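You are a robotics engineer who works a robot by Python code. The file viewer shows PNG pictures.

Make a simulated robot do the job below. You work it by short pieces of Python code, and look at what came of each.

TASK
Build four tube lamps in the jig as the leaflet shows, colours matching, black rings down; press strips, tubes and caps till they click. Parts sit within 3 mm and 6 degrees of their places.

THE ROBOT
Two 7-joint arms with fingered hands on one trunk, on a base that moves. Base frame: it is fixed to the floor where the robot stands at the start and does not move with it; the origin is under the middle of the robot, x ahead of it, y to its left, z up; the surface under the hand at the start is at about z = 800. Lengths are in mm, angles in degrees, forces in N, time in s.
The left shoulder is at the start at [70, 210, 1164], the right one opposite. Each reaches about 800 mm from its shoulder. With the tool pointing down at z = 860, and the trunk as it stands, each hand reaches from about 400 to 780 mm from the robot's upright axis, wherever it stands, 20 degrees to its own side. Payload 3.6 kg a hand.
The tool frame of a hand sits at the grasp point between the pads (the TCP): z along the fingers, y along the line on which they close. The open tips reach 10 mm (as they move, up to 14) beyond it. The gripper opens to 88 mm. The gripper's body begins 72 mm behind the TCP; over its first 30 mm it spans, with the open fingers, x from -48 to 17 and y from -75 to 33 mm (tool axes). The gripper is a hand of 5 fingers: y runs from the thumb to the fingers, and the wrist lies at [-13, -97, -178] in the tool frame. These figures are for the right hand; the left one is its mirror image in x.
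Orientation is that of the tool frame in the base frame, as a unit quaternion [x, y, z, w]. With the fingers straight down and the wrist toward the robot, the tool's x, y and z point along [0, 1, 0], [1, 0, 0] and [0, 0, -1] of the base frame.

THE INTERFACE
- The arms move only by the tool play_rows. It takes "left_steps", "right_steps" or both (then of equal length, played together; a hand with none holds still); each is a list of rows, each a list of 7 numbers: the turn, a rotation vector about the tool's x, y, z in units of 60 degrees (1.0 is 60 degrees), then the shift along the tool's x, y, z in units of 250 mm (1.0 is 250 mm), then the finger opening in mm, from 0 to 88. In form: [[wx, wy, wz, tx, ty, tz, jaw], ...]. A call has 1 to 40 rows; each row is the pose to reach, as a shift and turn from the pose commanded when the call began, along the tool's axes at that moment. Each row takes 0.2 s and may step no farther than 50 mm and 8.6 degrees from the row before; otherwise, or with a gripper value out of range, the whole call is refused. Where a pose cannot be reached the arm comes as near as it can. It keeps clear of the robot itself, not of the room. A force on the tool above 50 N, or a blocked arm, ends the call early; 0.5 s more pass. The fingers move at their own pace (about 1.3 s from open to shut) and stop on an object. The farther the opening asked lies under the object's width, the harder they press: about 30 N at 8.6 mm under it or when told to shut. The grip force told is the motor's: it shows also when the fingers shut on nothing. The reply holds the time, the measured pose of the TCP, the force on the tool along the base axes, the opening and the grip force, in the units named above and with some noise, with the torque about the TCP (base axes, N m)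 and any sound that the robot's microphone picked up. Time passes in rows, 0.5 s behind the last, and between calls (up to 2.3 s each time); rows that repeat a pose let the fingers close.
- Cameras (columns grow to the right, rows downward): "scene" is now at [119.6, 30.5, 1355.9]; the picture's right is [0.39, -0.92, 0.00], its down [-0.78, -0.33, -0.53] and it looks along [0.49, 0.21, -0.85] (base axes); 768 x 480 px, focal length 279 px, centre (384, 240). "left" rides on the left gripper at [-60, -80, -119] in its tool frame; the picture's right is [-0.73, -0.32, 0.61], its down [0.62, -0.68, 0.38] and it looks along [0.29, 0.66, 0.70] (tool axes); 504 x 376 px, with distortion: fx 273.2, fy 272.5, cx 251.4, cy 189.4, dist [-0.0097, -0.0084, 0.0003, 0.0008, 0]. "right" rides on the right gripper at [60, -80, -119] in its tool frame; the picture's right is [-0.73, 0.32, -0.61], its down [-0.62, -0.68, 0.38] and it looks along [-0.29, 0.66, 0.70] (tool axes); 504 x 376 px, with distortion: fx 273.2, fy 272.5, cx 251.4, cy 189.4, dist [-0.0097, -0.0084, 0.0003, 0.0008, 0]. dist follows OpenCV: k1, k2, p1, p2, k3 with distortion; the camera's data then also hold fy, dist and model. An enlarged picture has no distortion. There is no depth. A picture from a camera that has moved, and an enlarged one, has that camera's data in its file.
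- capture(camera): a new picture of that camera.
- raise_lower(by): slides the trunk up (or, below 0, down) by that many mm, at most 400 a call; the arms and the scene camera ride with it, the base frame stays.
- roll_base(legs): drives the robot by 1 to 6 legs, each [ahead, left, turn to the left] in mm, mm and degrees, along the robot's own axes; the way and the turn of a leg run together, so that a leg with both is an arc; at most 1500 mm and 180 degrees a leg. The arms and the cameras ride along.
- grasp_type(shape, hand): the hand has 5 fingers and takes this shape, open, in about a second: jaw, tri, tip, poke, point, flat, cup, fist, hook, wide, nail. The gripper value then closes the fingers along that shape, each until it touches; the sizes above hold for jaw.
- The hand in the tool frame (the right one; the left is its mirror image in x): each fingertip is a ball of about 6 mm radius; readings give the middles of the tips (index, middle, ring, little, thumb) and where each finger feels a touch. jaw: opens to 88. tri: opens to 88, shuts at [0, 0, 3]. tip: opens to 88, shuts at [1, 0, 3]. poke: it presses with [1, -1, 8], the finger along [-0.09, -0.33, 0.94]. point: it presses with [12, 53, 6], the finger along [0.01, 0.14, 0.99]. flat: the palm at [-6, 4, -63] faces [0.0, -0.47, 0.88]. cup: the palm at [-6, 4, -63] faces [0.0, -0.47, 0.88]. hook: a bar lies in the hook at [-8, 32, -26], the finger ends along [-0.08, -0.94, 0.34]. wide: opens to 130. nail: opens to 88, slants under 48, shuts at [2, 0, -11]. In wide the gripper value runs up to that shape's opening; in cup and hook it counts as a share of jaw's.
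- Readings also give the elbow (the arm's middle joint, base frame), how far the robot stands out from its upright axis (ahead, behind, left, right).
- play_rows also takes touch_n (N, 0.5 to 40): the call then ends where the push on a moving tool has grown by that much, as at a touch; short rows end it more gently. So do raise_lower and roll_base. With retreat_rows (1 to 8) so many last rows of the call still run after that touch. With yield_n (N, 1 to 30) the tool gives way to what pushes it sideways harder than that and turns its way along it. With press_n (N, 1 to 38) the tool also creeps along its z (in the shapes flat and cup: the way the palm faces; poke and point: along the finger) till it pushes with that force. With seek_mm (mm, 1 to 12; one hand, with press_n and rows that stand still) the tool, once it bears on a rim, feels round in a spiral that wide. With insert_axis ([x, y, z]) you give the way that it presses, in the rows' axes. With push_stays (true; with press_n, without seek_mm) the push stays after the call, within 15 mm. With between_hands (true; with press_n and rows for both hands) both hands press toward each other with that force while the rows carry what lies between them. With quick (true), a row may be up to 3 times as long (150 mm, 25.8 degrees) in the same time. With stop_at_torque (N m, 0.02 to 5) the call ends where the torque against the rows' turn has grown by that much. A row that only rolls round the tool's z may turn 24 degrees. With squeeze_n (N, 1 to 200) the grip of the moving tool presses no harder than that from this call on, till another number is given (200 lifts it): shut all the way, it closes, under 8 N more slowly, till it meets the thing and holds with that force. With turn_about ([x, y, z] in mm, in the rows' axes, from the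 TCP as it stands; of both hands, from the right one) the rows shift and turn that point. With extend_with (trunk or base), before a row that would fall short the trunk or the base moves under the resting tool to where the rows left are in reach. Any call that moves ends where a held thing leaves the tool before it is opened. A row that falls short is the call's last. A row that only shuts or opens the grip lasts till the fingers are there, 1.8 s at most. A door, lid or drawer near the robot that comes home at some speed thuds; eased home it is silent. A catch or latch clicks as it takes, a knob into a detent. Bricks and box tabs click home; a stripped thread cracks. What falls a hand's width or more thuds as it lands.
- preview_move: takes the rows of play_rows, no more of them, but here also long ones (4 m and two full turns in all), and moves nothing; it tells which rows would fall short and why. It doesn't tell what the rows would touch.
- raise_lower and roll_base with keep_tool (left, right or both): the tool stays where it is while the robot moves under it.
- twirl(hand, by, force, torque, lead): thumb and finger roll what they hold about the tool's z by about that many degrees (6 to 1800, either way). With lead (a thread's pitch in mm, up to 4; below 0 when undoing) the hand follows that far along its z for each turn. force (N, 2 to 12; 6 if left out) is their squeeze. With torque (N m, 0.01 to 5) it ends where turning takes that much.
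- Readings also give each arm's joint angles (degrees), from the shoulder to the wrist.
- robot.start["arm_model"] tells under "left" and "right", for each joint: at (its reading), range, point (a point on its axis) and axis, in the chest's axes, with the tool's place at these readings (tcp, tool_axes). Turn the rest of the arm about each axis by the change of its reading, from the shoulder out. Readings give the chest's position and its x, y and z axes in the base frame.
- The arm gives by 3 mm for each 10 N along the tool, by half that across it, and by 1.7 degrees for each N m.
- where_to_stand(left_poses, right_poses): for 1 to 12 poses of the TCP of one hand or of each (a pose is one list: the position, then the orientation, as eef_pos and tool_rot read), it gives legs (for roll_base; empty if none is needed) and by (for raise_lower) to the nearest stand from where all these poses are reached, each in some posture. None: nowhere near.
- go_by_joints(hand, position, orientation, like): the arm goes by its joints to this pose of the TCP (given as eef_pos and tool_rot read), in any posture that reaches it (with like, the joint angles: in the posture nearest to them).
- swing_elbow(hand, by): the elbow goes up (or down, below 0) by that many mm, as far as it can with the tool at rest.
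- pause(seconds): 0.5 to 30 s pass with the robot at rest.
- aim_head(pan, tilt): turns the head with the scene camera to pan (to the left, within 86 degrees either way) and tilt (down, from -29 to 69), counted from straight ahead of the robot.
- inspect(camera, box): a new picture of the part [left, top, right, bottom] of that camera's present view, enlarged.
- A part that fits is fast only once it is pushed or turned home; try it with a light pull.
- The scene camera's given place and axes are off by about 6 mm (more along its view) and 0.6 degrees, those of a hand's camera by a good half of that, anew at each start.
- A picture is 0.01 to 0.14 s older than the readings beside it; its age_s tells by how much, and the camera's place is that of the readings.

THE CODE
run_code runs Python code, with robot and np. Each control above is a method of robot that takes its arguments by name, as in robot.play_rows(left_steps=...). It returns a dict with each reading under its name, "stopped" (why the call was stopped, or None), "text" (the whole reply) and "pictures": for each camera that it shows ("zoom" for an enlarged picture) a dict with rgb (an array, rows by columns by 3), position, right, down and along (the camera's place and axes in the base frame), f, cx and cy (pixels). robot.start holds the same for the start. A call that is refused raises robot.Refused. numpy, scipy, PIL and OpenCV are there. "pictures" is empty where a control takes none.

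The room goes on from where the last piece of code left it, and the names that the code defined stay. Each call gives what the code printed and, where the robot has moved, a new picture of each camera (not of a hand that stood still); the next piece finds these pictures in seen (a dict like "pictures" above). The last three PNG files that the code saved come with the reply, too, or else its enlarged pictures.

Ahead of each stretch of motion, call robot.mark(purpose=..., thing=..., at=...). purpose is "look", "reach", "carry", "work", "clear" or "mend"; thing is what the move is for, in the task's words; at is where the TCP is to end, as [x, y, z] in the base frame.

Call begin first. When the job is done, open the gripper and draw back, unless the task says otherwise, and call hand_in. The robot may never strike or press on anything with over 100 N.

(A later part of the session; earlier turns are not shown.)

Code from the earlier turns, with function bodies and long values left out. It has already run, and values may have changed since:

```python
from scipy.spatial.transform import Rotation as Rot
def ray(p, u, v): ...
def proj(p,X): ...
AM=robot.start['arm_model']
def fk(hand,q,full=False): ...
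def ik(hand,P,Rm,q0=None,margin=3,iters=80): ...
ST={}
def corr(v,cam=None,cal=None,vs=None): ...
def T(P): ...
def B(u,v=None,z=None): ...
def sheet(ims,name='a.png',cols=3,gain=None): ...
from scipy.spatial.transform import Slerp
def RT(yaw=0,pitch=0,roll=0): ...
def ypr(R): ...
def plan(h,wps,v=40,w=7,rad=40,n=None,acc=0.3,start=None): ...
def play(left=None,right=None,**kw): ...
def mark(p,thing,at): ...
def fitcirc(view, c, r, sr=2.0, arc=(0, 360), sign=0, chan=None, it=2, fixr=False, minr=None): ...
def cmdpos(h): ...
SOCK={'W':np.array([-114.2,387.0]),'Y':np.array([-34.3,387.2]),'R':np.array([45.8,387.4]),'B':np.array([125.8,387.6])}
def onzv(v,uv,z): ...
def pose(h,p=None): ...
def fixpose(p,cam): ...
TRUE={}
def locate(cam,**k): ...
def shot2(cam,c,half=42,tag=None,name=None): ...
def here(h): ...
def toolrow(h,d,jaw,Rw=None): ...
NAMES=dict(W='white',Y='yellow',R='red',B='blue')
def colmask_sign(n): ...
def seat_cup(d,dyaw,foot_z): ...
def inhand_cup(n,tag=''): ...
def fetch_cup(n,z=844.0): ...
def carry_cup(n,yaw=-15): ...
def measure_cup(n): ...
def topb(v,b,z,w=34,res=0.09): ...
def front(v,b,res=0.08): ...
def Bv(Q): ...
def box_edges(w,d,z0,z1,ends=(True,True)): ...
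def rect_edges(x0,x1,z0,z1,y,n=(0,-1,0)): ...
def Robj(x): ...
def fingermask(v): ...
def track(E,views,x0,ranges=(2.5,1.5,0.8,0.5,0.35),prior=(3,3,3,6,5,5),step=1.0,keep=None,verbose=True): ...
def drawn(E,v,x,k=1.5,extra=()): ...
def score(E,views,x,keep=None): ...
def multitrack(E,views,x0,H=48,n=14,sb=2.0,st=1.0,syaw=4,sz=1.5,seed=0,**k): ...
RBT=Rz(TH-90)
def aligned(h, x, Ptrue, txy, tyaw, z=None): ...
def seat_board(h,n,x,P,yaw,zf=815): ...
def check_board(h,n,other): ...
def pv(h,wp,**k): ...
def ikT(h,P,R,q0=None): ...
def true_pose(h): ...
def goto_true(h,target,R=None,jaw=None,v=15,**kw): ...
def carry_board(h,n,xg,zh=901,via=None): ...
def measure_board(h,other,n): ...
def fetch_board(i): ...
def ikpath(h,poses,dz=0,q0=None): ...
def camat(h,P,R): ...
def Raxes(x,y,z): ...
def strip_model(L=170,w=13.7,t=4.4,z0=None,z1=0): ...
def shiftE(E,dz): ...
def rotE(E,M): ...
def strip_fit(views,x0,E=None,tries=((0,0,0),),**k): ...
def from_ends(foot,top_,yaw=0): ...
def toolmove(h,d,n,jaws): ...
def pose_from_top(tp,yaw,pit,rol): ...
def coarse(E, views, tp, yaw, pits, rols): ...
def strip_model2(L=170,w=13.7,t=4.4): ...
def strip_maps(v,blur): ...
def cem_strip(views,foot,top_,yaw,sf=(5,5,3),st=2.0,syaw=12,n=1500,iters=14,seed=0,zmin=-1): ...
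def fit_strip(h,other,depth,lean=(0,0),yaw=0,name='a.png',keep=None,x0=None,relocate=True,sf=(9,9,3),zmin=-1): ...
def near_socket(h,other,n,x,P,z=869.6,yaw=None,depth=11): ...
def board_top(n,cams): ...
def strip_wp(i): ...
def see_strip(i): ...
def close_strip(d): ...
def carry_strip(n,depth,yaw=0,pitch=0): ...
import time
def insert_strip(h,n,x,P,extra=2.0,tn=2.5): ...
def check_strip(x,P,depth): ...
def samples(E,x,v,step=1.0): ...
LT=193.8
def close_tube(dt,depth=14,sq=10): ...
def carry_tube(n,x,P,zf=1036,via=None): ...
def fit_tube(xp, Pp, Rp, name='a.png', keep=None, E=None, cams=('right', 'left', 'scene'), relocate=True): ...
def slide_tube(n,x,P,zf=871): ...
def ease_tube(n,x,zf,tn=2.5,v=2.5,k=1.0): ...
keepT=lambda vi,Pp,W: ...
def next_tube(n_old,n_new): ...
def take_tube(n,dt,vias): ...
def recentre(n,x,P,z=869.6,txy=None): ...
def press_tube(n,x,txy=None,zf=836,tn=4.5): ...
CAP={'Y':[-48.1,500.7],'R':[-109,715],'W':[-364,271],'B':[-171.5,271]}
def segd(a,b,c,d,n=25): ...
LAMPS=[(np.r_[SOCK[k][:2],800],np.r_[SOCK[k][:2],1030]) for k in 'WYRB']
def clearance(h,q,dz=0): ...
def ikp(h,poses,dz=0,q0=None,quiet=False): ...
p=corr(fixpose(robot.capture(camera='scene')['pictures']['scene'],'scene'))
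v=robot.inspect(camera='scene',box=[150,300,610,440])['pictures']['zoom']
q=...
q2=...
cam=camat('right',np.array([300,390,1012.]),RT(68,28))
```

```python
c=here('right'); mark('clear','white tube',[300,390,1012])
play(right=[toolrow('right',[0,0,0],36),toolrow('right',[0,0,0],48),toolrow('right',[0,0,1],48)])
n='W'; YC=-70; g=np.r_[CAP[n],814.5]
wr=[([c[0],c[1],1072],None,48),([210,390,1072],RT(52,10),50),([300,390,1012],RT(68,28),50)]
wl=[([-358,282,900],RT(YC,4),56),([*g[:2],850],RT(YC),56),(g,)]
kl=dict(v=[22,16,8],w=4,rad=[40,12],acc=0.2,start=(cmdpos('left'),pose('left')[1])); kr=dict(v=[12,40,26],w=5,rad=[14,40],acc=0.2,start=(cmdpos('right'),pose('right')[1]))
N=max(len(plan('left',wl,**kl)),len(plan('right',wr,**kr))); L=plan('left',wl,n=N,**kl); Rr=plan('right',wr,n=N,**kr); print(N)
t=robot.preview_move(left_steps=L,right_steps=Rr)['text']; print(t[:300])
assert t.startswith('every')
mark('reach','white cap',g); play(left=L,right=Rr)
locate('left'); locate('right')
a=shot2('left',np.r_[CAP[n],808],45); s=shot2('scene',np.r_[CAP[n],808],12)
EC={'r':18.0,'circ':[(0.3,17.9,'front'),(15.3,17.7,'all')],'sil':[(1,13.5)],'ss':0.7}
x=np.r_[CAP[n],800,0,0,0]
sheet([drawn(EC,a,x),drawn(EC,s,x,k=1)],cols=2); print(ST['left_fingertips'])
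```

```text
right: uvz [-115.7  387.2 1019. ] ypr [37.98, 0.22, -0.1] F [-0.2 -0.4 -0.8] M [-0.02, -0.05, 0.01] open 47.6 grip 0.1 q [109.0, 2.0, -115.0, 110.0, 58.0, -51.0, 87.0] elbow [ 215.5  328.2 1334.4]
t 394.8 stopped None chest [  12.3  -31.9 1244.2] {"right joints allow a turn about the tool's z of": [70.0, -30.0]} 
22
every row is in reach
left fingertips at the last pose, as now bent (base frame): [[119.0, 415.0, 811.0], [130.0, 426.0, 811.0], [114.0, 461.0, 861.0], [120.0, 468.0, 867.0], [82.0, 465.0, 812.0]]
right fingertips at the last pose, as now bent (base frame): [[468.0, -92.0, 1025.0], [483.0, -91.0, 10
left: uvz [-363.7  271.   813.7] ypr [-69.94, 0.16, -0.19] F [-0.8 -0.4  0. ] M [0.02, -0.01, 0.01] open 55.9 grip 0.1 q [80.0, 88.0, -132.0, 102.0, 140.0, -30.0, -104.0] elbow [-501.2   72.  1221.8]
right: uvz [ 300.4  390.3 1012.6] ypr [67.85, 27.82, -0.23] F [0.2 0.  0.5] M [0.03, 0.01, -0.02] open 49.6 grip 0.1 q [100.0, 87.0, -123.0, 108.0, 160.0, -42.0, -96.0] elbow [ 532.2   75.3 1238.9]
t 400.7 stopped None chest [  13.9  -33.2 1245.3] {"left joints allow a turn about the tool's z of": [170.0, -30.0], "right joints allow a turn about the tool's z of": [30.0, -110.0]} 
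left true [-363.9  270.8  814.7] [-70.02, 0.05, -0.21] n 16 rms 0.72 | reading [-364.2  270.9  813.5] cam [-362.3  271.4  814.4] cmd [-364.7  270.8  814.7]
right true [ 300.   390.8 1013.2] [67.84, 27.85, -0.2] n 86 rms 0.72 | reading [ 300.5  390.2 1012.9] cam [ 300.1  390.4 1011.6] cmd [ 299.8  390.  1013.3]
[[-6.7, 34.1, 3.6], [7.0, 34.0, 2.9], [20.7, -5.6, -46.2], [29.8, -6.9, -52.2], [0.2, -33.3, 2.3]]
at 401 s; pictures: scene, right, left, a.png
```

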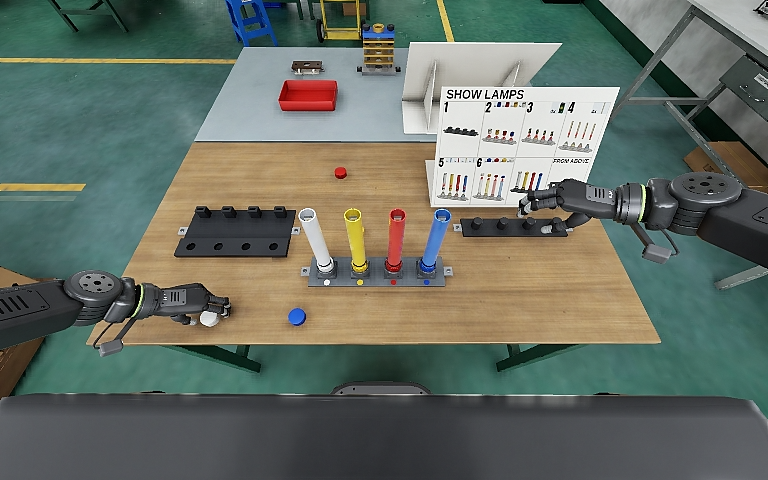

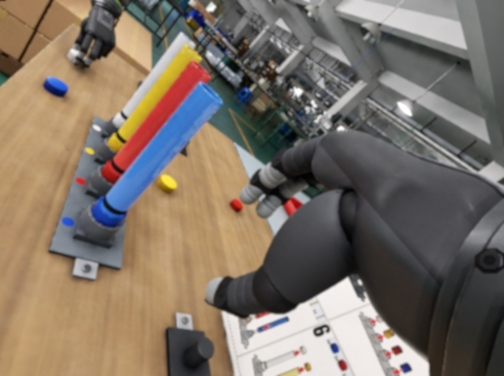

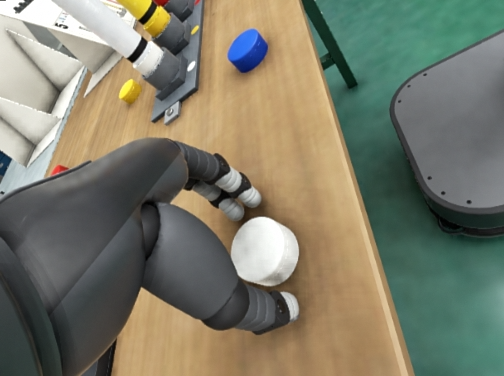

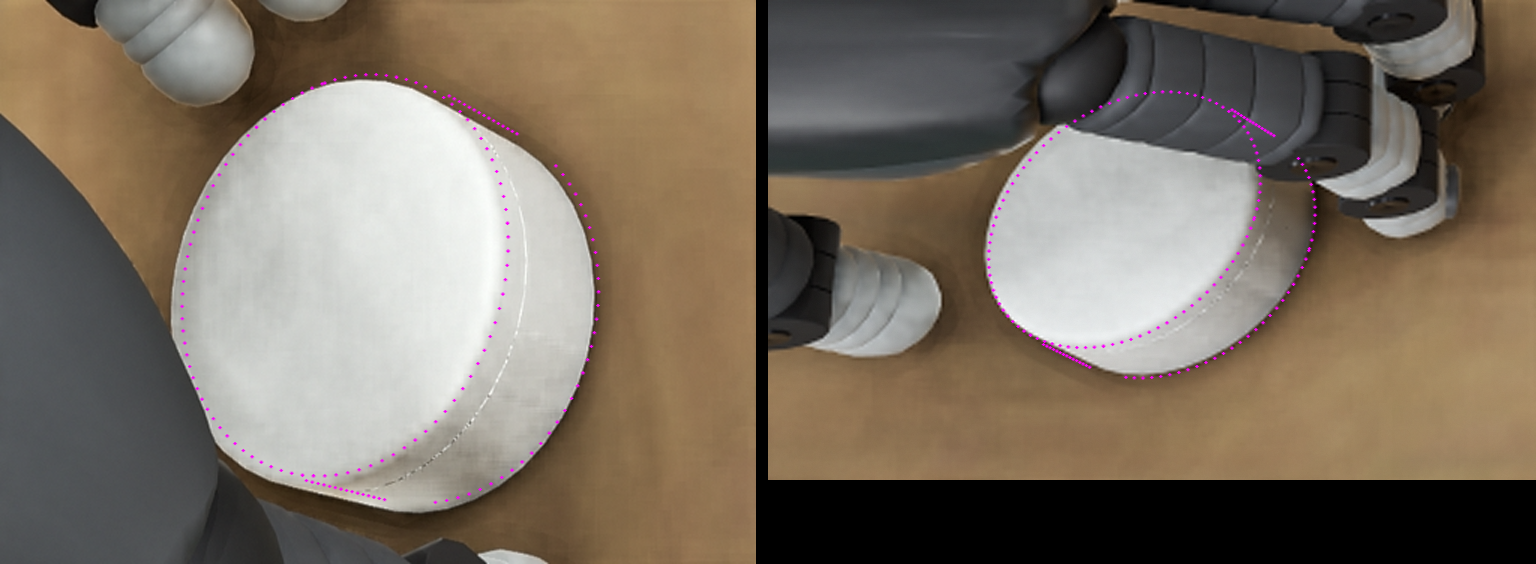

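```python
cam=T(a['position']); a0=np.degrees(np.arctan2(cam[1]-271,cam[0]+364)); print(a0)
o=fitcirc(a,[-364.3,271.3,800.0],17.9,sr=1.2,arc=(a0-70,a0+70)); print('bottom',o)
for rr in (17.5,17.75,18.0):
    print(rr,fitcirc(a,[-364.3,271.3,800.0],rr,sr=1.2,arc=(a0-70,a0+70),fixr=True))
for zt in (815,815.5,816):
    print(zt,fitcirc(a,[-364.3,271.3,zt],17.7,sr=1.2,arc=[(a0+100,a0+190),(a0+235,a0+265)],fixr=True),fitcirc(s,[-364.3,271.3,zt],17.7,sr=1.2,arc=(110,230),fixr=True))
for h_,rt in ((15.3,17.7),(15.7,17.5),(15.9,17.3),(15.5,17.5)):
    E_={'r':17.9,'circ':[(0.2,17.8,'front'),(h_,rt,'back')],'sil':[(1,13.5)],'ss':0.7}
    track(E_,[a,s],np.r_[CAP[n],800,0,0,0],ranges=(1.2,0.6,0.4,0.3),step=0.7,prior=(2,2,0.01,0.01,0.01,0.01))
```

```text
-121.15185632190939
bottom (array([-364.6,  271.8,  800. ]), 17.96, 0.01, 1.0)
17.5 (array([-364.8,  271.3,  800. ]), 17.5, 0.06, 0.96)
17.75 (array([-364.7,  271.5,  800. ]), 17.75, 0.05, 1.0)
18.0 (array([-364.5,  271.8,  800. ]), 18.0, 0.01, 1.0)
815 (array([-364. ,  272.6,  815. ]), 17.7, 0.03, 0.85) (array([-364.9,  271.8,  815. ]), 17.7, 0.05, 0.78)
815.5 (array([-364.3,  272.2,  815.5]), 17.7, 0.02, 0.85) (array([-364.6,  271.6,  815.5]), 17.7, 0.04, 0.78)
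816 (array([-364.6,  271.8,  816. ]), 17.7, 0.03, 0.85) (array([-364.3,  271.5,  816. ]), 17.7, 0.04, 0.78)
pose [-364.72, 271.52, 800.0, 0.0, 0.0, 0.0] inliers [(114, 195), (97, 195)]
pose [-364.72, 271.49, 800.0, -0.0, 0.0, 0.0] inliers [(114, 195), (96, 195)]
pose [-364.75, 271.44, 800.08, -0.0, 0.0, 0.0] inliers [(114, 194), (87, 195)]
pose [-364.76, 271.46, 800.07, -0.0, 0.0, 0.0] inliers [(114, 195), (87, 195)]
at 401 s; pictures: none, as the robot has not moved
```

```python
EC={'r':18.0,'circ':[(0.0,18.0,'front'),(15.7,17.7,'back')],'sil':[(1,14)],'ss':0.7}
ETOP={'r':14.95,'circ':[(193.8,14.95,'all'),(193.8,12.95,'all')],'sil':[(150,190)]}
def see_cap(n,cams=('left','scene')):
    c=np.r_[CAP[n],808]; vs=[shot2(k,c,45 if k=='left' else 12) for k in cams]
    x=track(EC,vs,np.r_[CAP[n],800,0,0,0],ranges=(2.5,1.2,0.6,0.4,0.3),step=0.7,prior=(2,2,0.01,0.01,0.01,0.01))
    sheet([drawn(EC,v,x,k=1.5 if v['cam']=='left' else 1) for v in vs],cols=2); print('cap-tcp',x[:3]-true_pose('left'),ST['left_fingertips']); return x
def close_cap(x,zt=811.5,sq=10):
    P=true_pose('left'); R=TRUE['left'][1][1] if TRUE['left'][1] else pose('left')[1]
    tp=np.array(ST['left_fingertips']); cx=(tp[0,0]+tp[1,0])/4+tp[4,0]/2
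    s=R.T@B(np.r_[x[:2],zt]-P)-[cx*0.7,0.4,0]; print(s); s=s/250
    row=lambda k,j:[0,0,0,*[float(a) for a in s*k],float(j)]
    play(left=[row(0.6,51),row(1,47),row(1,43),row(1,0)],squeeze_n=sq); print(ST['left_fingertips'],ST.get('left_touch'))
def tube_top(n,cams=('right','scene')):
    c=np.r_[SOCK[n][:2],1025]; vs=[shot2(k,c,{'right':20,'scene':18,'left':40}[k]) for k in cams]
    xt=track(ETOP,vs,np.r_[SOCK[n][:2],839.8,0,0,0],ranges=(2.5,1.2,0.6,0.4),step=0.8,prior=(0.05,0.05,0.3,0.01,1,1),verbose=False)
    return xt[:3]+Robj(xt)@[0,0,LT],vs,xt
TT={}
ims=[]
for k in 'WYRB':
    TT[k],vs,xt=tube_top(k); print(k,TT[k],xt[3:]); ims+=[drawn(ETOP,v,xt,k=0.66 if v['cam']=='scene' else 1) for v in vs]
sheet(ims,'b.png',cols=4)
x=see_cap(n); close_cap(x)
```

```text
W [-114.6  386.1 1034. ] [ 0.  -0.  -0.1]
Y [ -34.4  385.8 1034. ] [-0.  -0.1 -0.1]
R [  45.3  386.7 1033.5] [-0.  -1.7  0.1]
B [ 125.   385.5 1033.9] [ 0.  -0.  -0.2]
pose [-364.53, 271.71, 800.04, -0.0, -0.0, 0.0] inliers [(149, 198), (131, 198)]
cap-tcp [ -0.6   0.9 -14.6] [[-6.7, 34.1, 3.6], [7.0, 34.0, 2.9], [20.7, -5.6, -46.2], [29.8, -6.9, -52.2], [0.2, -33.3, 2.3]]
[ 0.9 -0.7  3.2]
left: uvz [-364.9  271.3  812.8] ypr [-69.94, 0.08, -0.15] F [ 0.2 -0.3  0. ] M [-0.01, -0.01, 0.0] open 31.3 grip 4.3 q [80.0, 87.0, -132.0, 101.0, 142.0, -30.0, -105.0] elbow [-498.7   69.1 1220.6]
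t 403.1 stopped None chest [  14.   -33.3 1245.3] {'left_mean force': [0.1, 0.04, -0.03], 'left_touch': [[-5.0, 14.8, 3.1], [5.9, 16.0, 3.2], None, None, [0.4, -19.1, 2.8]], 'right_mean force': [0.13, -0.15, 0.17], "left joints allow a turn about the tool's z of": [170.0, -30.0]} 
[[-8.2, 18.3, 3.0], [6.8, 21.2, 3.6], [21.4, -5.6, -46.7], [31.0, -7.4, -51.8], [-0.5, -23.5, 2.0]] [[-5.0, 14.8, 3.1], [5.9, 16.0, 3.2], None, None, [0.4, -19.1, 2.8]]
at 403 s; pictures: scene, left, a.png
```

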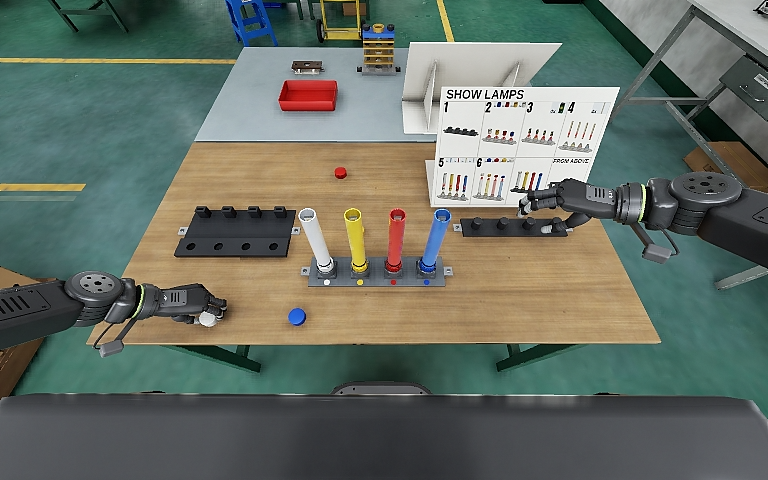

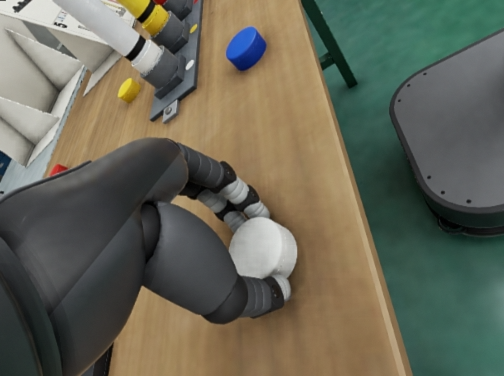

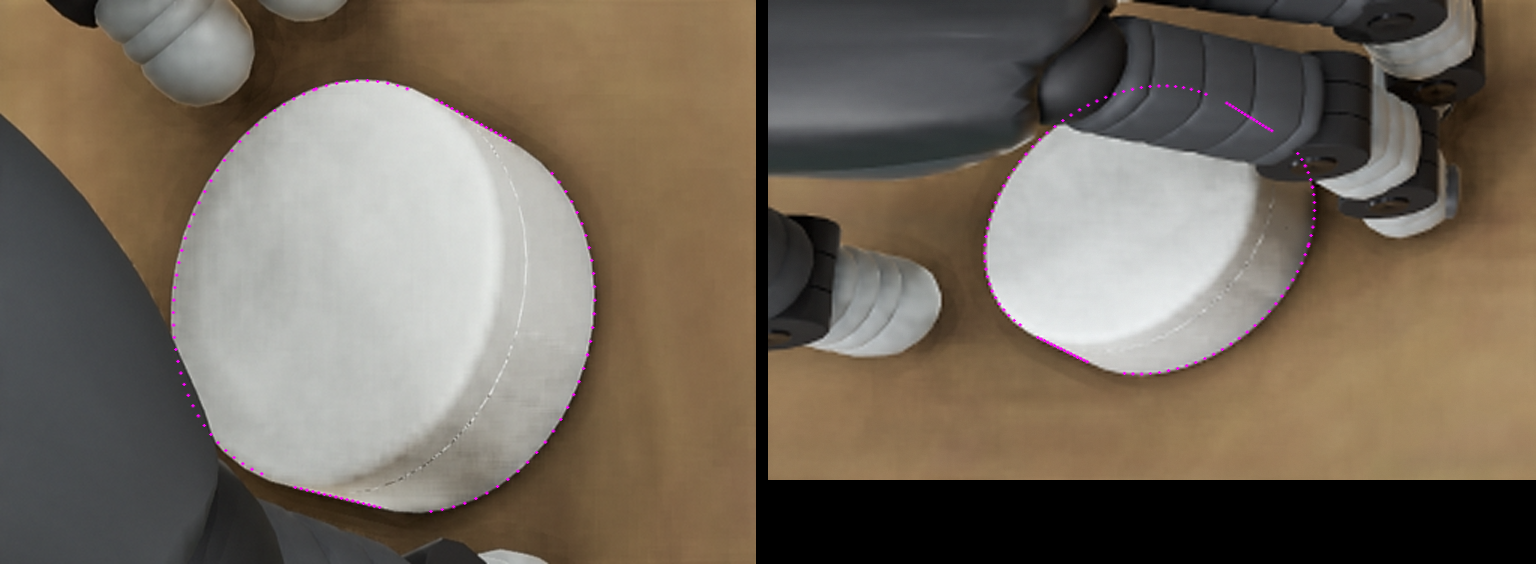

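```python
def fit_cap(xp,Pp,Rp,name='a.png',keep=None,cams=('left','right','scene'),relocate=True,rng=(2.5,1.5,0.8,0.5,0.35),tube=None):
    if relocate:
        locate('left')
        if 'right' in cams: locate('right',verbose=False)
    P=true_pose('left'); R=TRUE['left'][1][1] if TRUE['left'][1] else pose('left')[1]; D=RBT.T@R@Rp.T@RBT
    f0=P+D@(xp[:3]-Pp); ax=D@Robj(xp)@[0,0,1]; x0=np.r_[f0,0,np.degrees(np.arcsin(ax[0])),-np.degrees(np.arcsin(ax[1]))]
    vs=[shot2(c,f0+4*ax,{'left':50,'right':24,'scene':22}[c]) for c in cams]
    x=track(EC,vs,x0,ranges=rng,step=0.7,prior=(2,2,2,0.01,3,3),keep=keep)
    print('pred',x0.round(1),'foot in tool',R.T@B(x[:3]-P)); ex=[]
    if tube is not None:
        an=np.linspace(0,2*np.pi,70); ex=[np.c_[tube[0]+14.95*np.cos(an),tube[1]+14.95*np.sin(an),0*an+tube[2]]]
    sheet([drawn(EC,v,x,k=0.8 if v['cam']=='scene' else 1.2,extra=ex) for v in vs],name,cols=len(cams))
    return x,P,R
def carry_cap(n,vias,Rend,hover=3.5,lift=25,vv=None,pre=None):
    locate('left'); P=true_pose('left'); Rp=TRUE['left'][1][1] if TRUE['left'][1] else pose('left')[1]
    x,P,Rp=fit_cap(np.r_[CAP[n],800,0,0,0],P,Rp,cams=('left',),relocate=False,name='b.png'); x[2]=800; x[3:]=0
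    c=here('left'); D=RBT.T@Rend@Rp.T@RBT; t1=np.r_[TT[n][:2],1033.8+hover]+D@(P-x[:3])
    mark('carry',NAMES[n]+' cap',t1-[0,0,hover+12])
    wp=[(c+[0,0,lift],)]+[(np.array(v[0],float),)+tuple(v[1:]) for v in vias]+[(t1+[0,0,20],Rend),(t1,)]
    rows=plan('left',wp,v=vv or [8]+[26]*len(vias)+[24,7],w=4,rad=[10]+[40]*len(vias)+[14],acc=0.15,start=(cmdpos('left'),pose('left')[1])); print(len(rows))
    t=robot.preview_move(left_steps=rows)['text']; print(t[:200]); assert t.startswith('every')
    play(left=rows); print(ST['left_fingertips'])
    return x,P,Rp
CAP['W']=list(x[:2])
x,P,Rp=carry_cap('W',[((-320,295,960),),((-215,350,1068),)],RT(YC))
x,P,Rp=fit_cap(x,P,Rp,tube=TT[n]); print(x[:3]-TT[n])
```

```text
left true [-364.4  270.6  812.4] [-69.99, 0.05, -0.15] n 12 rms 0.47 | reading [-365.4  271.2  812.8] cam [-363.6  271.8  813. ] cmd [-365.5  271.5  811.2]
pose [-365.88, 271.57, 799.99, 0.0, -0.18, 1.51] inliers [(127, 198)]
pred [-364.5  271.7  800.     0.    -0.    -0. ] foot in tool [ 1.5 -1.  12.4]
26
every row is in reach
left fingertips at the last pose, as now bent (base frame): [[315.0, 237.0, 1046.0], [327.0, 246.0, 1046.0], [318.0, 275.0, 1096.0], [325.0, 282.0, 1101.0], [291.0, 274.0, 1047.0
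left: uvz [-327.4  289.5  932.6] ypr [-70.03, 0.12, -0.21] F [ 0.1 -0.6 -1. ] M [-0.02, -0.01, 0.0] open 11.5 grip 0.2 q [81.0, 99.0, -109.0, 120.0, 115.0, -44.0, -70.0] elbow [-500.5   18.9 1240. ]
t 405.8 stopped stopped in row 12 (left hand): the held thing left the tool; the commanded pose is now the measured one chest [  14.1  -33.1 1246.8] {"left joints allow a turn about the tool's z of": [100.0, -30.0], 'stopped in row 12 (left hand)': 'the held thing left the tool; the commanded pose is now the measured one'} 
[[-7.6, 12.9, 3.5], [6.7, 12.0, 3.6], [21.4, -5.6, -46.7], [29.9, -6.6, -53.3], [0.3, -13.7, 2.7]]
left true [-328.9  288.4  933. ] [-69.99, 0.12, -0.19] n 38 rms 0.58 | reading [-327.   289.6  932.8] cam [-328.3  288.9  932. ] cmd [-328.9  287.8  931.6]
pose [-329.14, 290.9, 920.18, 0.0, -8.52, 0.58] inliers [(20, 198), (50, 198), (36, 198)]
pred [-330.3  289.4  920.6    0.    -0.1   -0. ] foot in tool [ 2.5  0.6 12.8]
[-214.6  -95.2 -113.8]
at 406 s; pictures: scene, left, b.png, a.png
```

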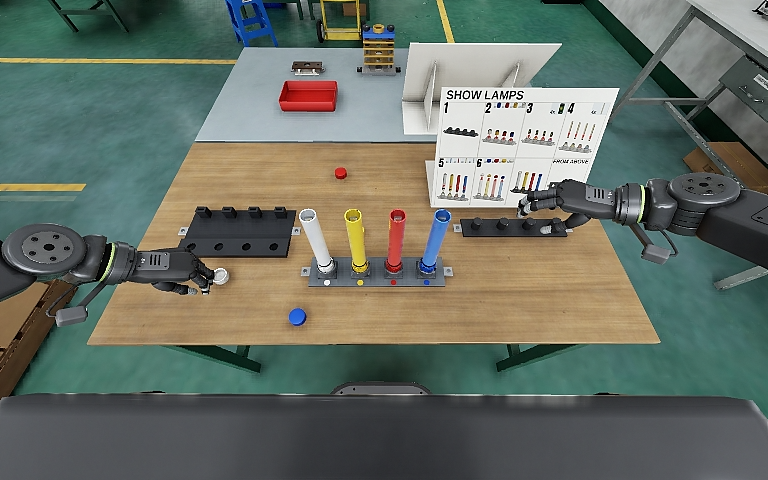

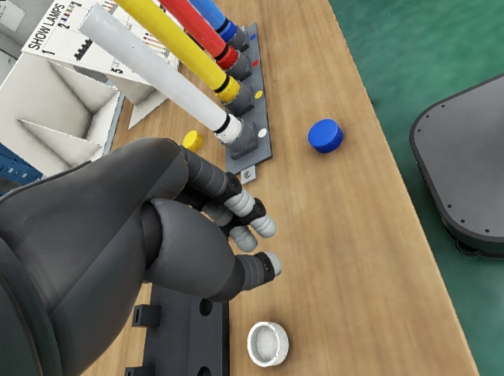

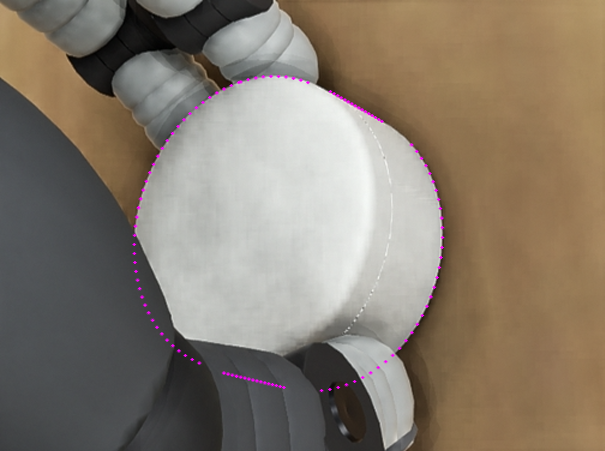

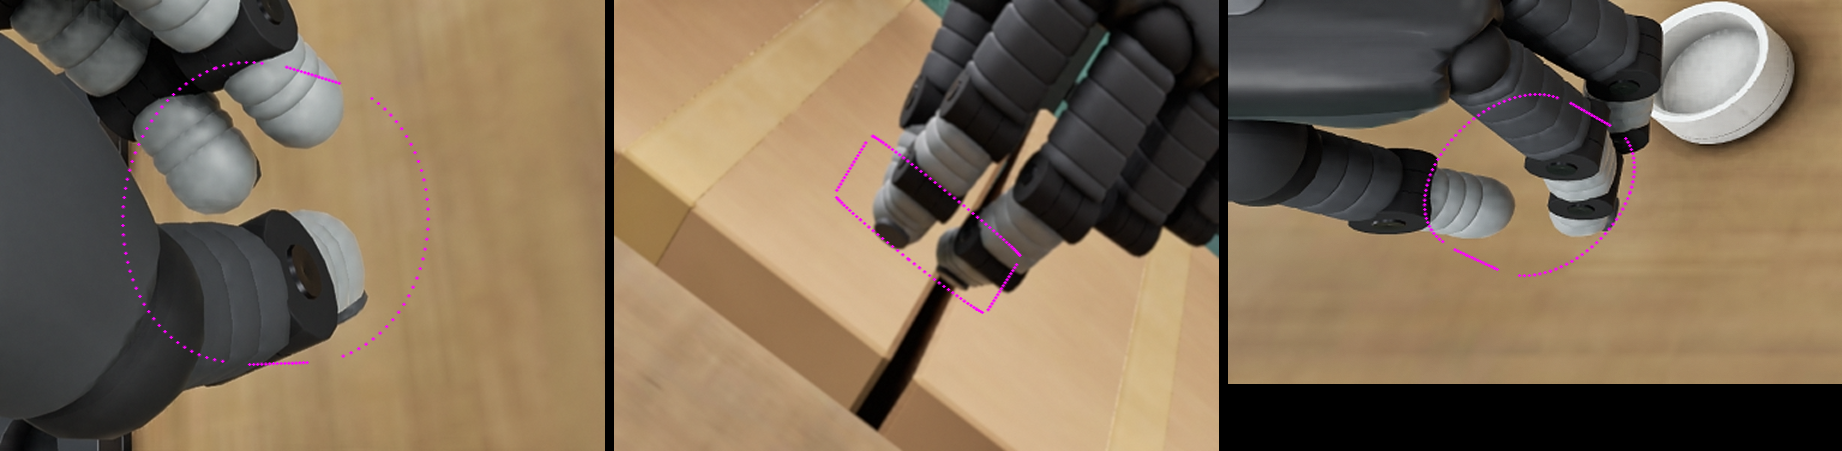

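```python
pl=corr(fixpose(robot.capture(camera='left')['pictures']['left'],'left'),vs=TRUE['left'][1][2])
o,d=ray(pl,266,343); X=T(o+d*(812-o[2])/d[2]); print(X)
ECU={'r':18.0,'circ':[(0.3,17.7,'front'),(16,18.0,'all')],'sil':[(2,15)],'ss':0.7}
vs=[shot2('left',np.r_[X[:2],808],28),shot2('scene',np.r_[X[:2],808],12)]
xu=track(ECU,vs,np.r_[X[:2],800,0,0,0],ranges=(5,2.5,1.2,0.6,0.4,0.3),step=0.7,prior=(5,5,0.01,0.01,0.01,0.01))
sheet([drawn(ECU,v,xu,k=1.5 if v['cam']=='left' else 1) for v in vs],cols=2)
for rr in (15.3,16.3): print(fitcirc(vs[0],np.r_[xu[:2],816],rr,sr=0.7))
print(T(onzv(pl,np.array([[229.,330],[229,370]]),815)))
```

```text
[-372.   371.1  812. ]
pose [-372.19, 370.44, 801.99, 0.0, 0.0, -0.0] inliers [(237, 279), (206, 282)]
(array([-372.2,  371.3,  816. ]), 15.33, 0.02, 0.99)
(array([-372.3,  370.2,  816. ]), 16.38, 0.19, 0.53)
[[-356.9  413.9  815. ]
 [-391.3  414.5  815. ]]
at 406 s; pictures: a.png
```

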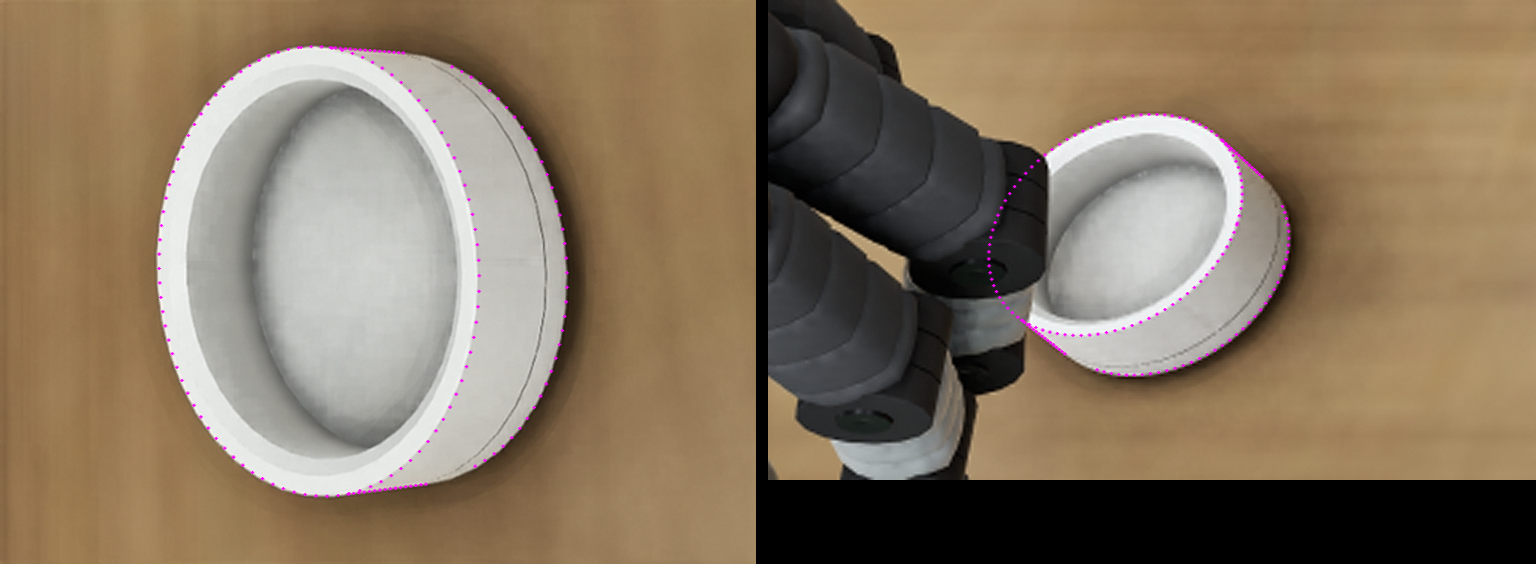

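```python
Rch=np.array(ST['chest axes']).T; CH=np.array(ST['chest position'])
def qpath(h,q,P1,R1,n=8):
    P0,R0=fk(h,q); P1=Rch.T@(B(np.array(P1,float))-CH); R1=Rch.T@R1; sl=Slerp([0,1],Rot.from_matrix([R0,R1])); qs=[]; em=0
    for t in np.linspace(0,1,n+1)[1:]:
        q,e,pts=ik(h,P0+(P1-P0)*t,sl(t).as_matrix(),q,iters=14); qs.append(q); em=max(em,e)
        if e>25: return None,99
    return np.array(qs),em
def frame(az,el,roll):
    a=np.array([np.cos(np.radians(el))*np.cos(np.radians(az)),np.cos(np.radians(el))*np.sin(np.radians(az)),np.sin(np.radians(el))])
    y0=np.cross([0,0,1],a); y0/=np.linalg.norm(y0)   # level, away from the robot for az=0
    y=Rot.from_rotvec(a*np.radians(roll)).apply(y0); Rt=np.c_[np.cross(y,a),y,a]
    return RBT@Rt if np.allclose(RBT@np.array([1,0,0]),B(np.array([1.,0,0]))) else RBT.T@Rt
print(np.round(RBT@[1,0,0],2),np.round(B(np.array([1.,0,0])),2))
qL0=ikp('left',[([-372,371,830],RT(-70)),([-330,400,980],RT(-70))]); qR0=np.array(ST['right_joint angles'])
RG=np.array(AM['left']['range']); marg=lambda qs:min((qs-RG[:,0]).min(),(RG[:,1]-qs).min())
t0=time.time(); LL={}; RR={}
pos=[(-100,460,1130),(0,460,1130),(-200,460,1110),(0,400,1160)]
for ip,c in enumerate(pos):
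  for az in (0,20):
    for el in (0,25):
      for roll in range(-90,91,30):
        Rl=frame(az,el,roll); qs,e=qpath('left',qL0,c,Rl)
        if qs is not None and e<1: LL[ip,az,el,roll]=(qs,marg(qs),np.abs(qs[:,5]).min(),clearance('left',qs[-1])[1])
        Rr_=Rl@np.diag([-1,1,-1]); qs,e=qpath('right',qR0,c,Rr_)
        if qs is not None and e<1: RR[ip,az,el,roll]=(qs,marg(qs),np.abs(qs[:,5]).min(),clearance('right',qs[-1])[1])
print(time.time()-t0,len(LL),len(RR))
out=[]
for k,l in LL.items():
    for dr in (-90,90):
        k2=k[:3]+(k[3]+dr,)
        if k2 in RR:
            r=RR[k2]; out.append((min(l[1],r[1]),k,dr,round(l[2]),round(r[2]),l[3],r[3],l[0][-1].round().tolist(),r[0][-1].round().tolist()))
out.sort(key=lambda o:-o[0])
for o in out[:25]: print(round(o[0]),*o[1:])
```

```text
[ 0.4 -0.9  0. ] [ 0.4 -0.9  0. ]
   [-372  371  830] [-70.  -0.   0.] [  72.   75. -114.   85.  142.  -40.  -98.] err 0.0 elb [-483.  133. 1204.] clr ('palm', 189) ('palm', 217) minJ6 39
   [-330  400  980] [-70.  -0.   0.] [  93.   82. -110.  102.  122.  -53.  -66.] err 0.2 elb [-494.  106. 1242.] clr ('palm', 178) ('palm', 178) minJ6 40
6.280430316925049 96 104
3 (0, 0, 0, -90) 90 49 5 85 23 [112.0, 58.0, -122.0, 102.0, 153.0, -49.0, 102.0] [61.0, 30.0, -81.0, 112.0, 161.0, 25.0, -7.0]
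3 (0, 0, 0, -60) 90 25 1 75 -20 [113.0, 64.0, -125.0, 114.0, 145.0, -25.0, 83.0] [33.0, 19.0, -52.0, 103.0, 160.0, -1.0, -56.0]
3 (0, 0, 0, -30) 90 7 27 67 -54 [97.0, 70.0, -113.0, 119.0, 160.0, -7.0, 36.0] [31.0, 11.0, -44.0, 90.0, 161.0, -29.0, -86.0]
3 (0, 0, 0, 0) -90 9 16 62 70 [33.0, 65.0, -48.0, 117.0, 161.0, -9.0, -5.0] [111.0, 20.0, -121.0, 97.0, 161.0, -24.0, 115.0]
3 (0, 0, 0, 0) 90 9 40 62 -53 [33.0, 65.0, -48.0, 117.0, 161.0, -9.0, -5.0] [38.0, 8.0, -44.0, 75.0, 161.0, -54.0, -109.0]
3 (0, 0, 0, 30) -90 27 1 51 59 [15.0, 47.0, -25.0, 108.0, 161.0, -27.0, -40.0] [117.0, 19.0, -130.0, 108.0, 161.0, 5.0, 95.0]
3 (0, 0, 0, 60) -90 50 1 46 49 [18.0, 35.0, -19.0, 95.0, 161.0, -50.0, -68.0] [108.0, 22.0, -126.0, 113.0, 161.0, 29.0, 61.0]
3 (0, 0, 0, 90) -90 53 5 57 23 [27.0, 29.0, -21.0, 81.0, 161.0, -74.0, -92.0] [61.0, 30.0, -81.0, 112.0, 161.0, 25.0, -7.0]
3 (0, 0, 25, -90) 90 53 1 58 74 [70.0, 62.0, -82.0, 98.0, 161.0, -53.0, 88.0] [126.0, 8.0, -141.0, 115.0, 161.0, 37.0, 46.0]
3 (0, 0, 25, -60) 90 31 2 47 56 [55.0, 66.0, -70.0, 108.0, 160.0, -31.0, 62.0] [79.0, 32.0, -95.0, 111.0, 161.0, 21.0, -30.0]
3 (0, 0, 25, -30) 90 18 8 38 26 [25.0, 59.0, -41.0, 113.0, 161.0, -18.0, 28.0] [57.0, 29.0, -71.0, 100.0, 161.0, -8.0, -70.0]
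3 (0, 0, 25, 0) -90 22 15 32 99 [9.0, 41.0, -22.0, 110.0, 161.0, -22.0, -8.0] [113.0, 14.0, -112.0, 90.0, 126.0, -50.0, 152.0]
3 (0, 0, 25, 0) 90 22 31 32 31 [9.0, 41.0, -22.0, 110.0, 161.0, -22.0, -8.0] [57.0, 23.0, -66.0, 87.0, 161.0, -35.0, -96.0]
3 (0, 0, 25, 30) -90 39 5 26 89 [7.0, 22.0, -12.0, 101.0, 161.0, -39.0, -40.0] [102.0, 20.0, -98.0, 103.0, 84.0, -51.0, 157.0]
3 (0, 20, 0, -60) 90 11 26 61 -22 [108.0, 69.0, -119.0, 128.0, 66.0, -20.0, 169.0] [45.0, 20.0, -58.0, 88.0, 161.0, -26.0, -43.0]
3 (0, 20, 0, -30) 90 8 43 52 -41 [117.0, 65.0, -139.0, 133.0, 161.0, 28.0, 46.0] [42.0, 9.0, -48.0, 72.0, 161.0, -52.0, -72.0]
3 (0, 20, 0, 0) -90 4 27 46 85 [22.0, 63.0, -42.0, 130.0, 161.0, 22.0, -11.0] [102.0, 17.0, -113.0, 78.0, 161.0, -52.0, 99.0]
3 (0, 20, 0, 30) -90 3 22 42 74 [3.0, 40.0, -18.0, 122.0, 160.0, -3.0, -53.0] [103.0, 23.0, -116.0, 92.0, 161.0, -25.0, 74.0]
3 (0, 20, 0, 60) -90 30 7 35 66 [6.0, 31.0, -13.0, 110.0, 161.0, -30.0, -81.0] [92.0, 29.0, -106.0, 100.0, 161.0, -7.0, 41.0]
3 (0, 20, 0, 90) -90 46 7 45 27 [14.0, 31.0, -15.0, 97.0, 161.0, -53.0, -104.0] [65.0, 30.0, -81.0, 98.0, 161.0, -7.0, -3.0]
3 (0, 20, 25, -90) 90 6 1 42 85 [114.0, 62.0, -140.0, 115.0, 37.0, 27.0, -137.0] [102.0, 26.0, -114.0, 103.0, 161.0, 2.0, 11.0]
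3 (0, 20, 25, -60) 90 0 13 31 66 [50.0, 71.0, -70.0, 124.0, 161.0, 0.0, 62.0] [74.0, 29.0, -86.0, 95.0, 161.0, -13.0, -34.0]
3 (0, 20, 25, -30) 90 10 35 21 45 [13.0, 56.0, -33.0, 126.0, 161.0, 10.0, 19.0] [62.0, 22.0, -70.0, 81.0, 161.0, -39.0, -66.0]
3 (0, 20, 25, 0) -90 2 17 11 109 [-1.0, 29.0, -15.0, 121.0, 160.0, -2.0, -24.0] [118.0, 6.0, -124.0, 77.0, 153.0, -56.0, 113.0]
3 (0, 20, 25, 0) 90 2 43 11 44 [-1.0, 29.0, -15.0, 121.0, 160.0, -2.0, -24.0] [63.0, 12.0, -66.0, 62.0, 161.0, -67.0, -93.0]
at 406 s; pictures: none, as the robot has not moved
```

```python
def ikn(hand,P,Rm,q,iters=8):
    rg=RG; q=np.array(q,float); mid=rg.mean(1); half=(rg[:,1]-rg[:,0])/2
    for it in range(iters):
        p,R,pts,axs=fk(hand,q,True); e=np.r_[P-p,200*Rot.from_matrix(Rm@R.T).as_rotvec()]
        J=np.vstack([np.cross(axs,p-pts).T,200*axs.T]); Jp=J.T@np.linalg.inv(J@J.T+100*np.eye(6))
        m=np.minimum(q-rg[:,0],rg[:,1]-q); g=-np.sign(q-mid)*np.clip(25-m,0,25)*0.25
        nv=np.linalg.svd(J)[2][-1]; dq=np.degrees(Jp@e)+(nv*(nv@g) if it<iters-2 else 0); dq*=min(1,15/max(1e-9,np.abs(dq).max()))
        q=np.clip(q+dq,rg[:,0]+1,rg[:,1]-1)
    p,R=fk(hand,q); return q,np.linalg.norm(np.r_[P-p,200*Rot.from_matrix(Rm@R.T).as_rotvec()])
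def qpath(h,q,P1,R1,n=10):
    P0,R0=fk(h,q); P1=Rch.T@(B(np.array(P1,float))-CH); R1=Rch.T@R1; sl=Slerp([0,1],Rot.from_matrix([R0,R1])); qs=[]; em=0
    for t in np.linspace(0,1,n+1)[1:]:
        q,e=ikn(h,P0+(P1-P0)*t,sl(t).as_matrix(),q,iters=6); qs.append(q); em=max(em,e)
        if e>25: return None,99
    return np.array(qs),em
t0=time.time(); LL={}; RR={}
pos=[(-100,440,1160),(0,440,1160),(-200,440,1130),(-50,440,1220)]
for ip,c in enumerate(pos):
  for az in (-20,0,20):
    for el in (-35,-15,15,35):
      for roll in range(-120,31,30):
        Rl=frame(az,el,roll); qs,e=qpath('left',qL0,c,Rl)
        if qs is not None and e<3: LL[ip,az,el,roll]=(qs,marg(qs[3:]),np.abs(qs[:,5]).min(),clearance('left',qs[-1])[1])
        Rr_=Rl@np.diag([-1,1,-1]); qs,e=qpath('right',qR0,c,Rr_)
        if qs is not None and e<3: RR[ip,az,el,roll]=(qs,marg(qs[3:]),np.abs(qs[:,5]).min(),clearance('right',qs[-1])[1])
print(time.time()-t0,len(LL),len(RR))
out=[]
for k,l in LL.items():
    for dr in (-90,90):
        k2=k[:3]+(k[3]+dr,)
        if k2 in RR:
            r=RR[k2]; out.append((min(l[1],r[1],l[2],r[2],l[3]/2,r[3]/2),k,dr,round(l[1]),round(r[1]),round(l[2]),round(r[2]),l[3],r[3],l[0][-1].round().tolist(),r[0][-1].round().tolist()))
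out.sort(key=lambda o:-o[0])
for o in out[:16]: print(round(o[0]),*o[1:])
```

```text
28.23861074447632 122 102
7 (2, 20, -35, 0) -90 10 7 22 38 108 23 [99.0, 89.0, -105.0, 134.0, 50.0, -29.0, 108.0] [66.0, 4.0, -77.0, 64.0, 152.0, -53.0, 90.0]
6 (2, 0, -35, 0) -90 23 6 25 18 118 17 [104.0, 86.0, -109.0, 121.0, 114.0, -25.0, 37.0] [65.0, 13.0, -83.0, 87.0, 150.0, -18.0, 95.0]
5 (1, 0, -15, 0) -90 13 9 5 30 84 75 [113.0, 52.0, -129.0, 129.0, 151.0, 23.0, 26.0] [95.0, 47.0, -104.0, 108.0, 155.0, -30.0, 107.0]
4 (0, 0, -35, 0) -90 16 4 22 23 107 44 [113.0, 72.0, -114.0, 128.0, 74.0, -22.0, 89.0] [67.0, 30.0, -81.0, 100.0, 153.0, -23.0, 97.0]
4 (3, 0, -15, 0) -90 6 9 4 28 141 128 [135.0, 59.0, -141.0, 129.0, 137.0, 12.0, 46.0] [104.0, 39.0, -103.0, 107.0, 154.0, -28.0, 118.0]
4 (0, 20, -35, 0) -90 4 5 24 41 107 57 [99.0, 71.0, -99.0, 140.0, 38.0, -47.0, 133.0] [68.0, 22.0, -77.0, 80.0, 156.0, -55.0, 92.0]
4 (3, 20, -15, 30) -90 4 10 4 32 129 126 [83.0, 67.0, -91.0, 138.0, 159.0, 34.0, -20.0] [93.0, 38.0, -94.0, 101.0, 153.0, -32.0, 84.0]
4 (0, 20, -35, 30) -90 7 4 9 31 90 32 [78.0, 76.0, -85.0, 137.0, 17.0, -25.0, 116.0] [61.0, 27.0, -74.0, 93.0, 152.0, -31.0, 70.0]
3 (0, -20, -15, 0) -90 7 5 31 3 102 64 [76.0, 69.0, -84.0, 110.0, 157.0, -31.0, 3.0] [114.0, 24.0, -124.0, 117.0, 159.0, 15.0, 127.0]
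3 (1, 0, -15, 30) -90 3 6 3 3 62 64 [52.0, 56.0, -65.0, 122.0, 149.0, 3.0, -23.0] [99.0, 49.0, -112.0, 119.0, 150.0, -3.0, 87.0]
3 (1, -20, -15, 0) -90 14 8 15 3 93 67 [83.0, 56.0, -92.0, 114.0, 147.0, -15.0, 16.0] [113.0, 45.0, -124.0, 124.0, 155.0, 3.0, 120.0]
3 (1, 20, 15, -90) 90 6 5 3 10 70 94 [117.0, 51.0, -130.0, 125.0, 54.0, 3.0, -141.0] [87.0, 49.0, -97.0, 113.0, 146.0, -10.0, 19.0]
3 (3, 0, -35, 0) -90 16 3 27 26 167 102 [118.0, 62.0, -109.0, 128.0, 73.0, -29.0, 103.0] [74.0, 40.0, -79.0, 106.0, 154.0, -26.0, 104.0]
3 (2, -20, -35, 0) -90 18 3 43 3 128 9 [97.0, 78.0, -103.0, 105.0, 146.0, -43.0, -1.0] [68.0, 14.0, -91.0, 100.0, 156.0, 17.0, 92.0]
3 (1, 20, 35, -90) 90 3 18 5 5 42 109 [43.0, 52.0, -56.0, 122.0, -71.0, 15.0, -45.0] [121.0, 40.0, -127.0, 115.0, 144.0, -5.0, 27.0]
3 (3, 20, -35, 30) -90 6 3 17 33 153 97 [94.0, 66.0, -88.0, 138.0, 29.0, -37.0, 116.0] [67.0, 36.0, -72.0, 100.0, 154.0, -33.0, 77.0]
at 406 s; pictures: none, as the robot has not moved
```

```python
t0=time.time(); out=[]
for c in [(30,440,1180),(90,440,1180),(150,440,1180),(90,480,1180),(30,480,1220),(90,440,1230)]:
  for az in (-15,0,15):
    for el in (25,35,50):
      for roll in (-105,-90,-70):
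        Rl=frame(az,el,roll); Rm=Slerp([0,1],Rot.from_matrix([RT(-70),Rl]))(0.35).as_matrix()
        q1,e1=qpath('left',qL0,(-200,430,1130),Rm,n=5)
        if q1 is None: continue
        ql,e=qpath('left',q1[-1],c,Rl,n=7)
        if ql is None or max(e,e1)>3: continue
        ql=np.vstack([q1,ql]); Rr_=frame(az,el,roll+90)@np.diag([-1,1,-1]); qr,e=qpath('right',qR0,c,Rr_,n=8)
        if qr is None or e>3: continue
        cl=min(clearance('left',q)[1] for q in ql[4:]); cr=clearance('right',qr[-1])[1]
        m=(marg(ql[3:]),marg(qr[3:]),np.abs(ql[:,5]).min(),np.abs(qr[:,5]).min())
        out.append((min(m[0]*1.5,m[1]*1.5,m[2],m[3],cl/3),c,az,el,roll,np.round(m).tolist(),cl,cr,ql[-1].round().tolist(),qr[-1].round().tolist()))
out.sort(key=lambda o:-o[0]); print(time.time()-t0,len(out))
for o in out[:12]: print(round(o[0]),*o[1:])
```

```text
13.043299436569214 59
8 (150, 440, 1180) 15 25 -90 [8.0, 8.0, 8.0, 27.0] 68 134 [98.0, 29.0, -109.0, 114.0, 152.0, 10.0, 120.0] [104.0, 71.0, -107.0, 114.0, 148.0, -27.0, 14.0]
7 (30, 480, 1220) 15 25 -90 [5.0, 12.0, 14.0, 14.0] 106 172 [94.0, 50.0, -97.0, 112.0, 149.0, -14.0, 119.0] [114.0, 48.0, -113.0, 108.0, 146.0, -14.0, 29.0]
6 (30, 480, 1220) 15 25 -70 [7.0, 4.0, 7.0, 19.0] 102 162 [105.0, 48.0, -112.0, 119.0, 149.0, 7.0, 107.0] [90.0, 50.0, -89.0, 105.0, 148.0, -19.0, 1.0]
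5 (150, 440, 1180) 15 35 -70 [3.0, 6.0, 7.0, 31.0] 50 129 [76.0, 29.0, -94.0, 116.0, 156.0, 26.0, 83.0] [96.0, 70.0, -98.0, 112.0, 152.0, -31.0, -12.0]
5 (30, 440, 1180) 0 25 -90 [4.0, 4.0, 31.0, 5.0] 76 115 [81.0, 50.0, -88.0, 109.0, 155.0, -31.0, 104.0] [133.0, 41.0, -141.0, 129.0, 160.0, 21.0, 27.0]
5 (90, 440, 1230) 15 25 -105 [8.0, 20.0, 5.0, 22.0] 108 175 [118.0, 35.0, -125.0, 114.0, 57.0, 20.0, -123.0] [131.0, 57.0, -127.0, 117.0, 140.0, -22.0, 51.0]
5 (30, 440, 1180) 15 50 -105 [3.0, 16.0, 9.0, 19.0] 22 139 [71.0, 47.0, -92.0, 109.0, -147.0, -32.0, 50.0] [127.0, 40.0, -119.0, 118.0, 91.0, -34.0, 94.0]
5 (90, 480, 1180) 15 25 -90 [6.0, 8.0, 5.0, 20.0] 80 134 [90.0, 39.0, -100.0, 109.0, 149.0, -5.0, 117.0] [103.0, 58.0, -107.0, 108.0, 146.0, -20.0, 19.0]
4 (30, 440, 1180) 15 25 -90 [5.0, 12.0, 6.0, 4.0] 68 121 [90.0, 53.0, -101.0, 121.0, 150.0, -6.0, 114.0] [115.0, 50.0, -121.0, 118.0, 146.0, -4.0, 26.0]
4 (150, 440, 1180) 15 35 -90 [3.0, 17.0, 7.0, 26.0] 56 136 [77.0, 31.0, -92.0, 112.0, 152.0, 7.0, 105.0] [121.0, 68.0, -122.0, 116.0, 138.0, -26.0, 22.0]
4 (30, 440, 1180) 15 25 -70 [7.0, 3.0, 4.0, 12.0] 65 114 [98.0, 51.0, -112.0, 127.0, 152.0, 14.0, 97.0] [86.0, 55.0, -92.0, 115.0, 148.0, -12.0, -3.0]
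4 (150, 440, 1180) 0 25 -90 [6.0, 4.0, 18.0, 4.0] 78 130 [85.0, 30.0, -93.0, 103.0, 149.0, -18.0, 112.0] [136.0, 69.0, -143.0, 126.0, 121.0, -4.0, 50.0]
at 406 s; pictures: none, as the robot has not moved
```

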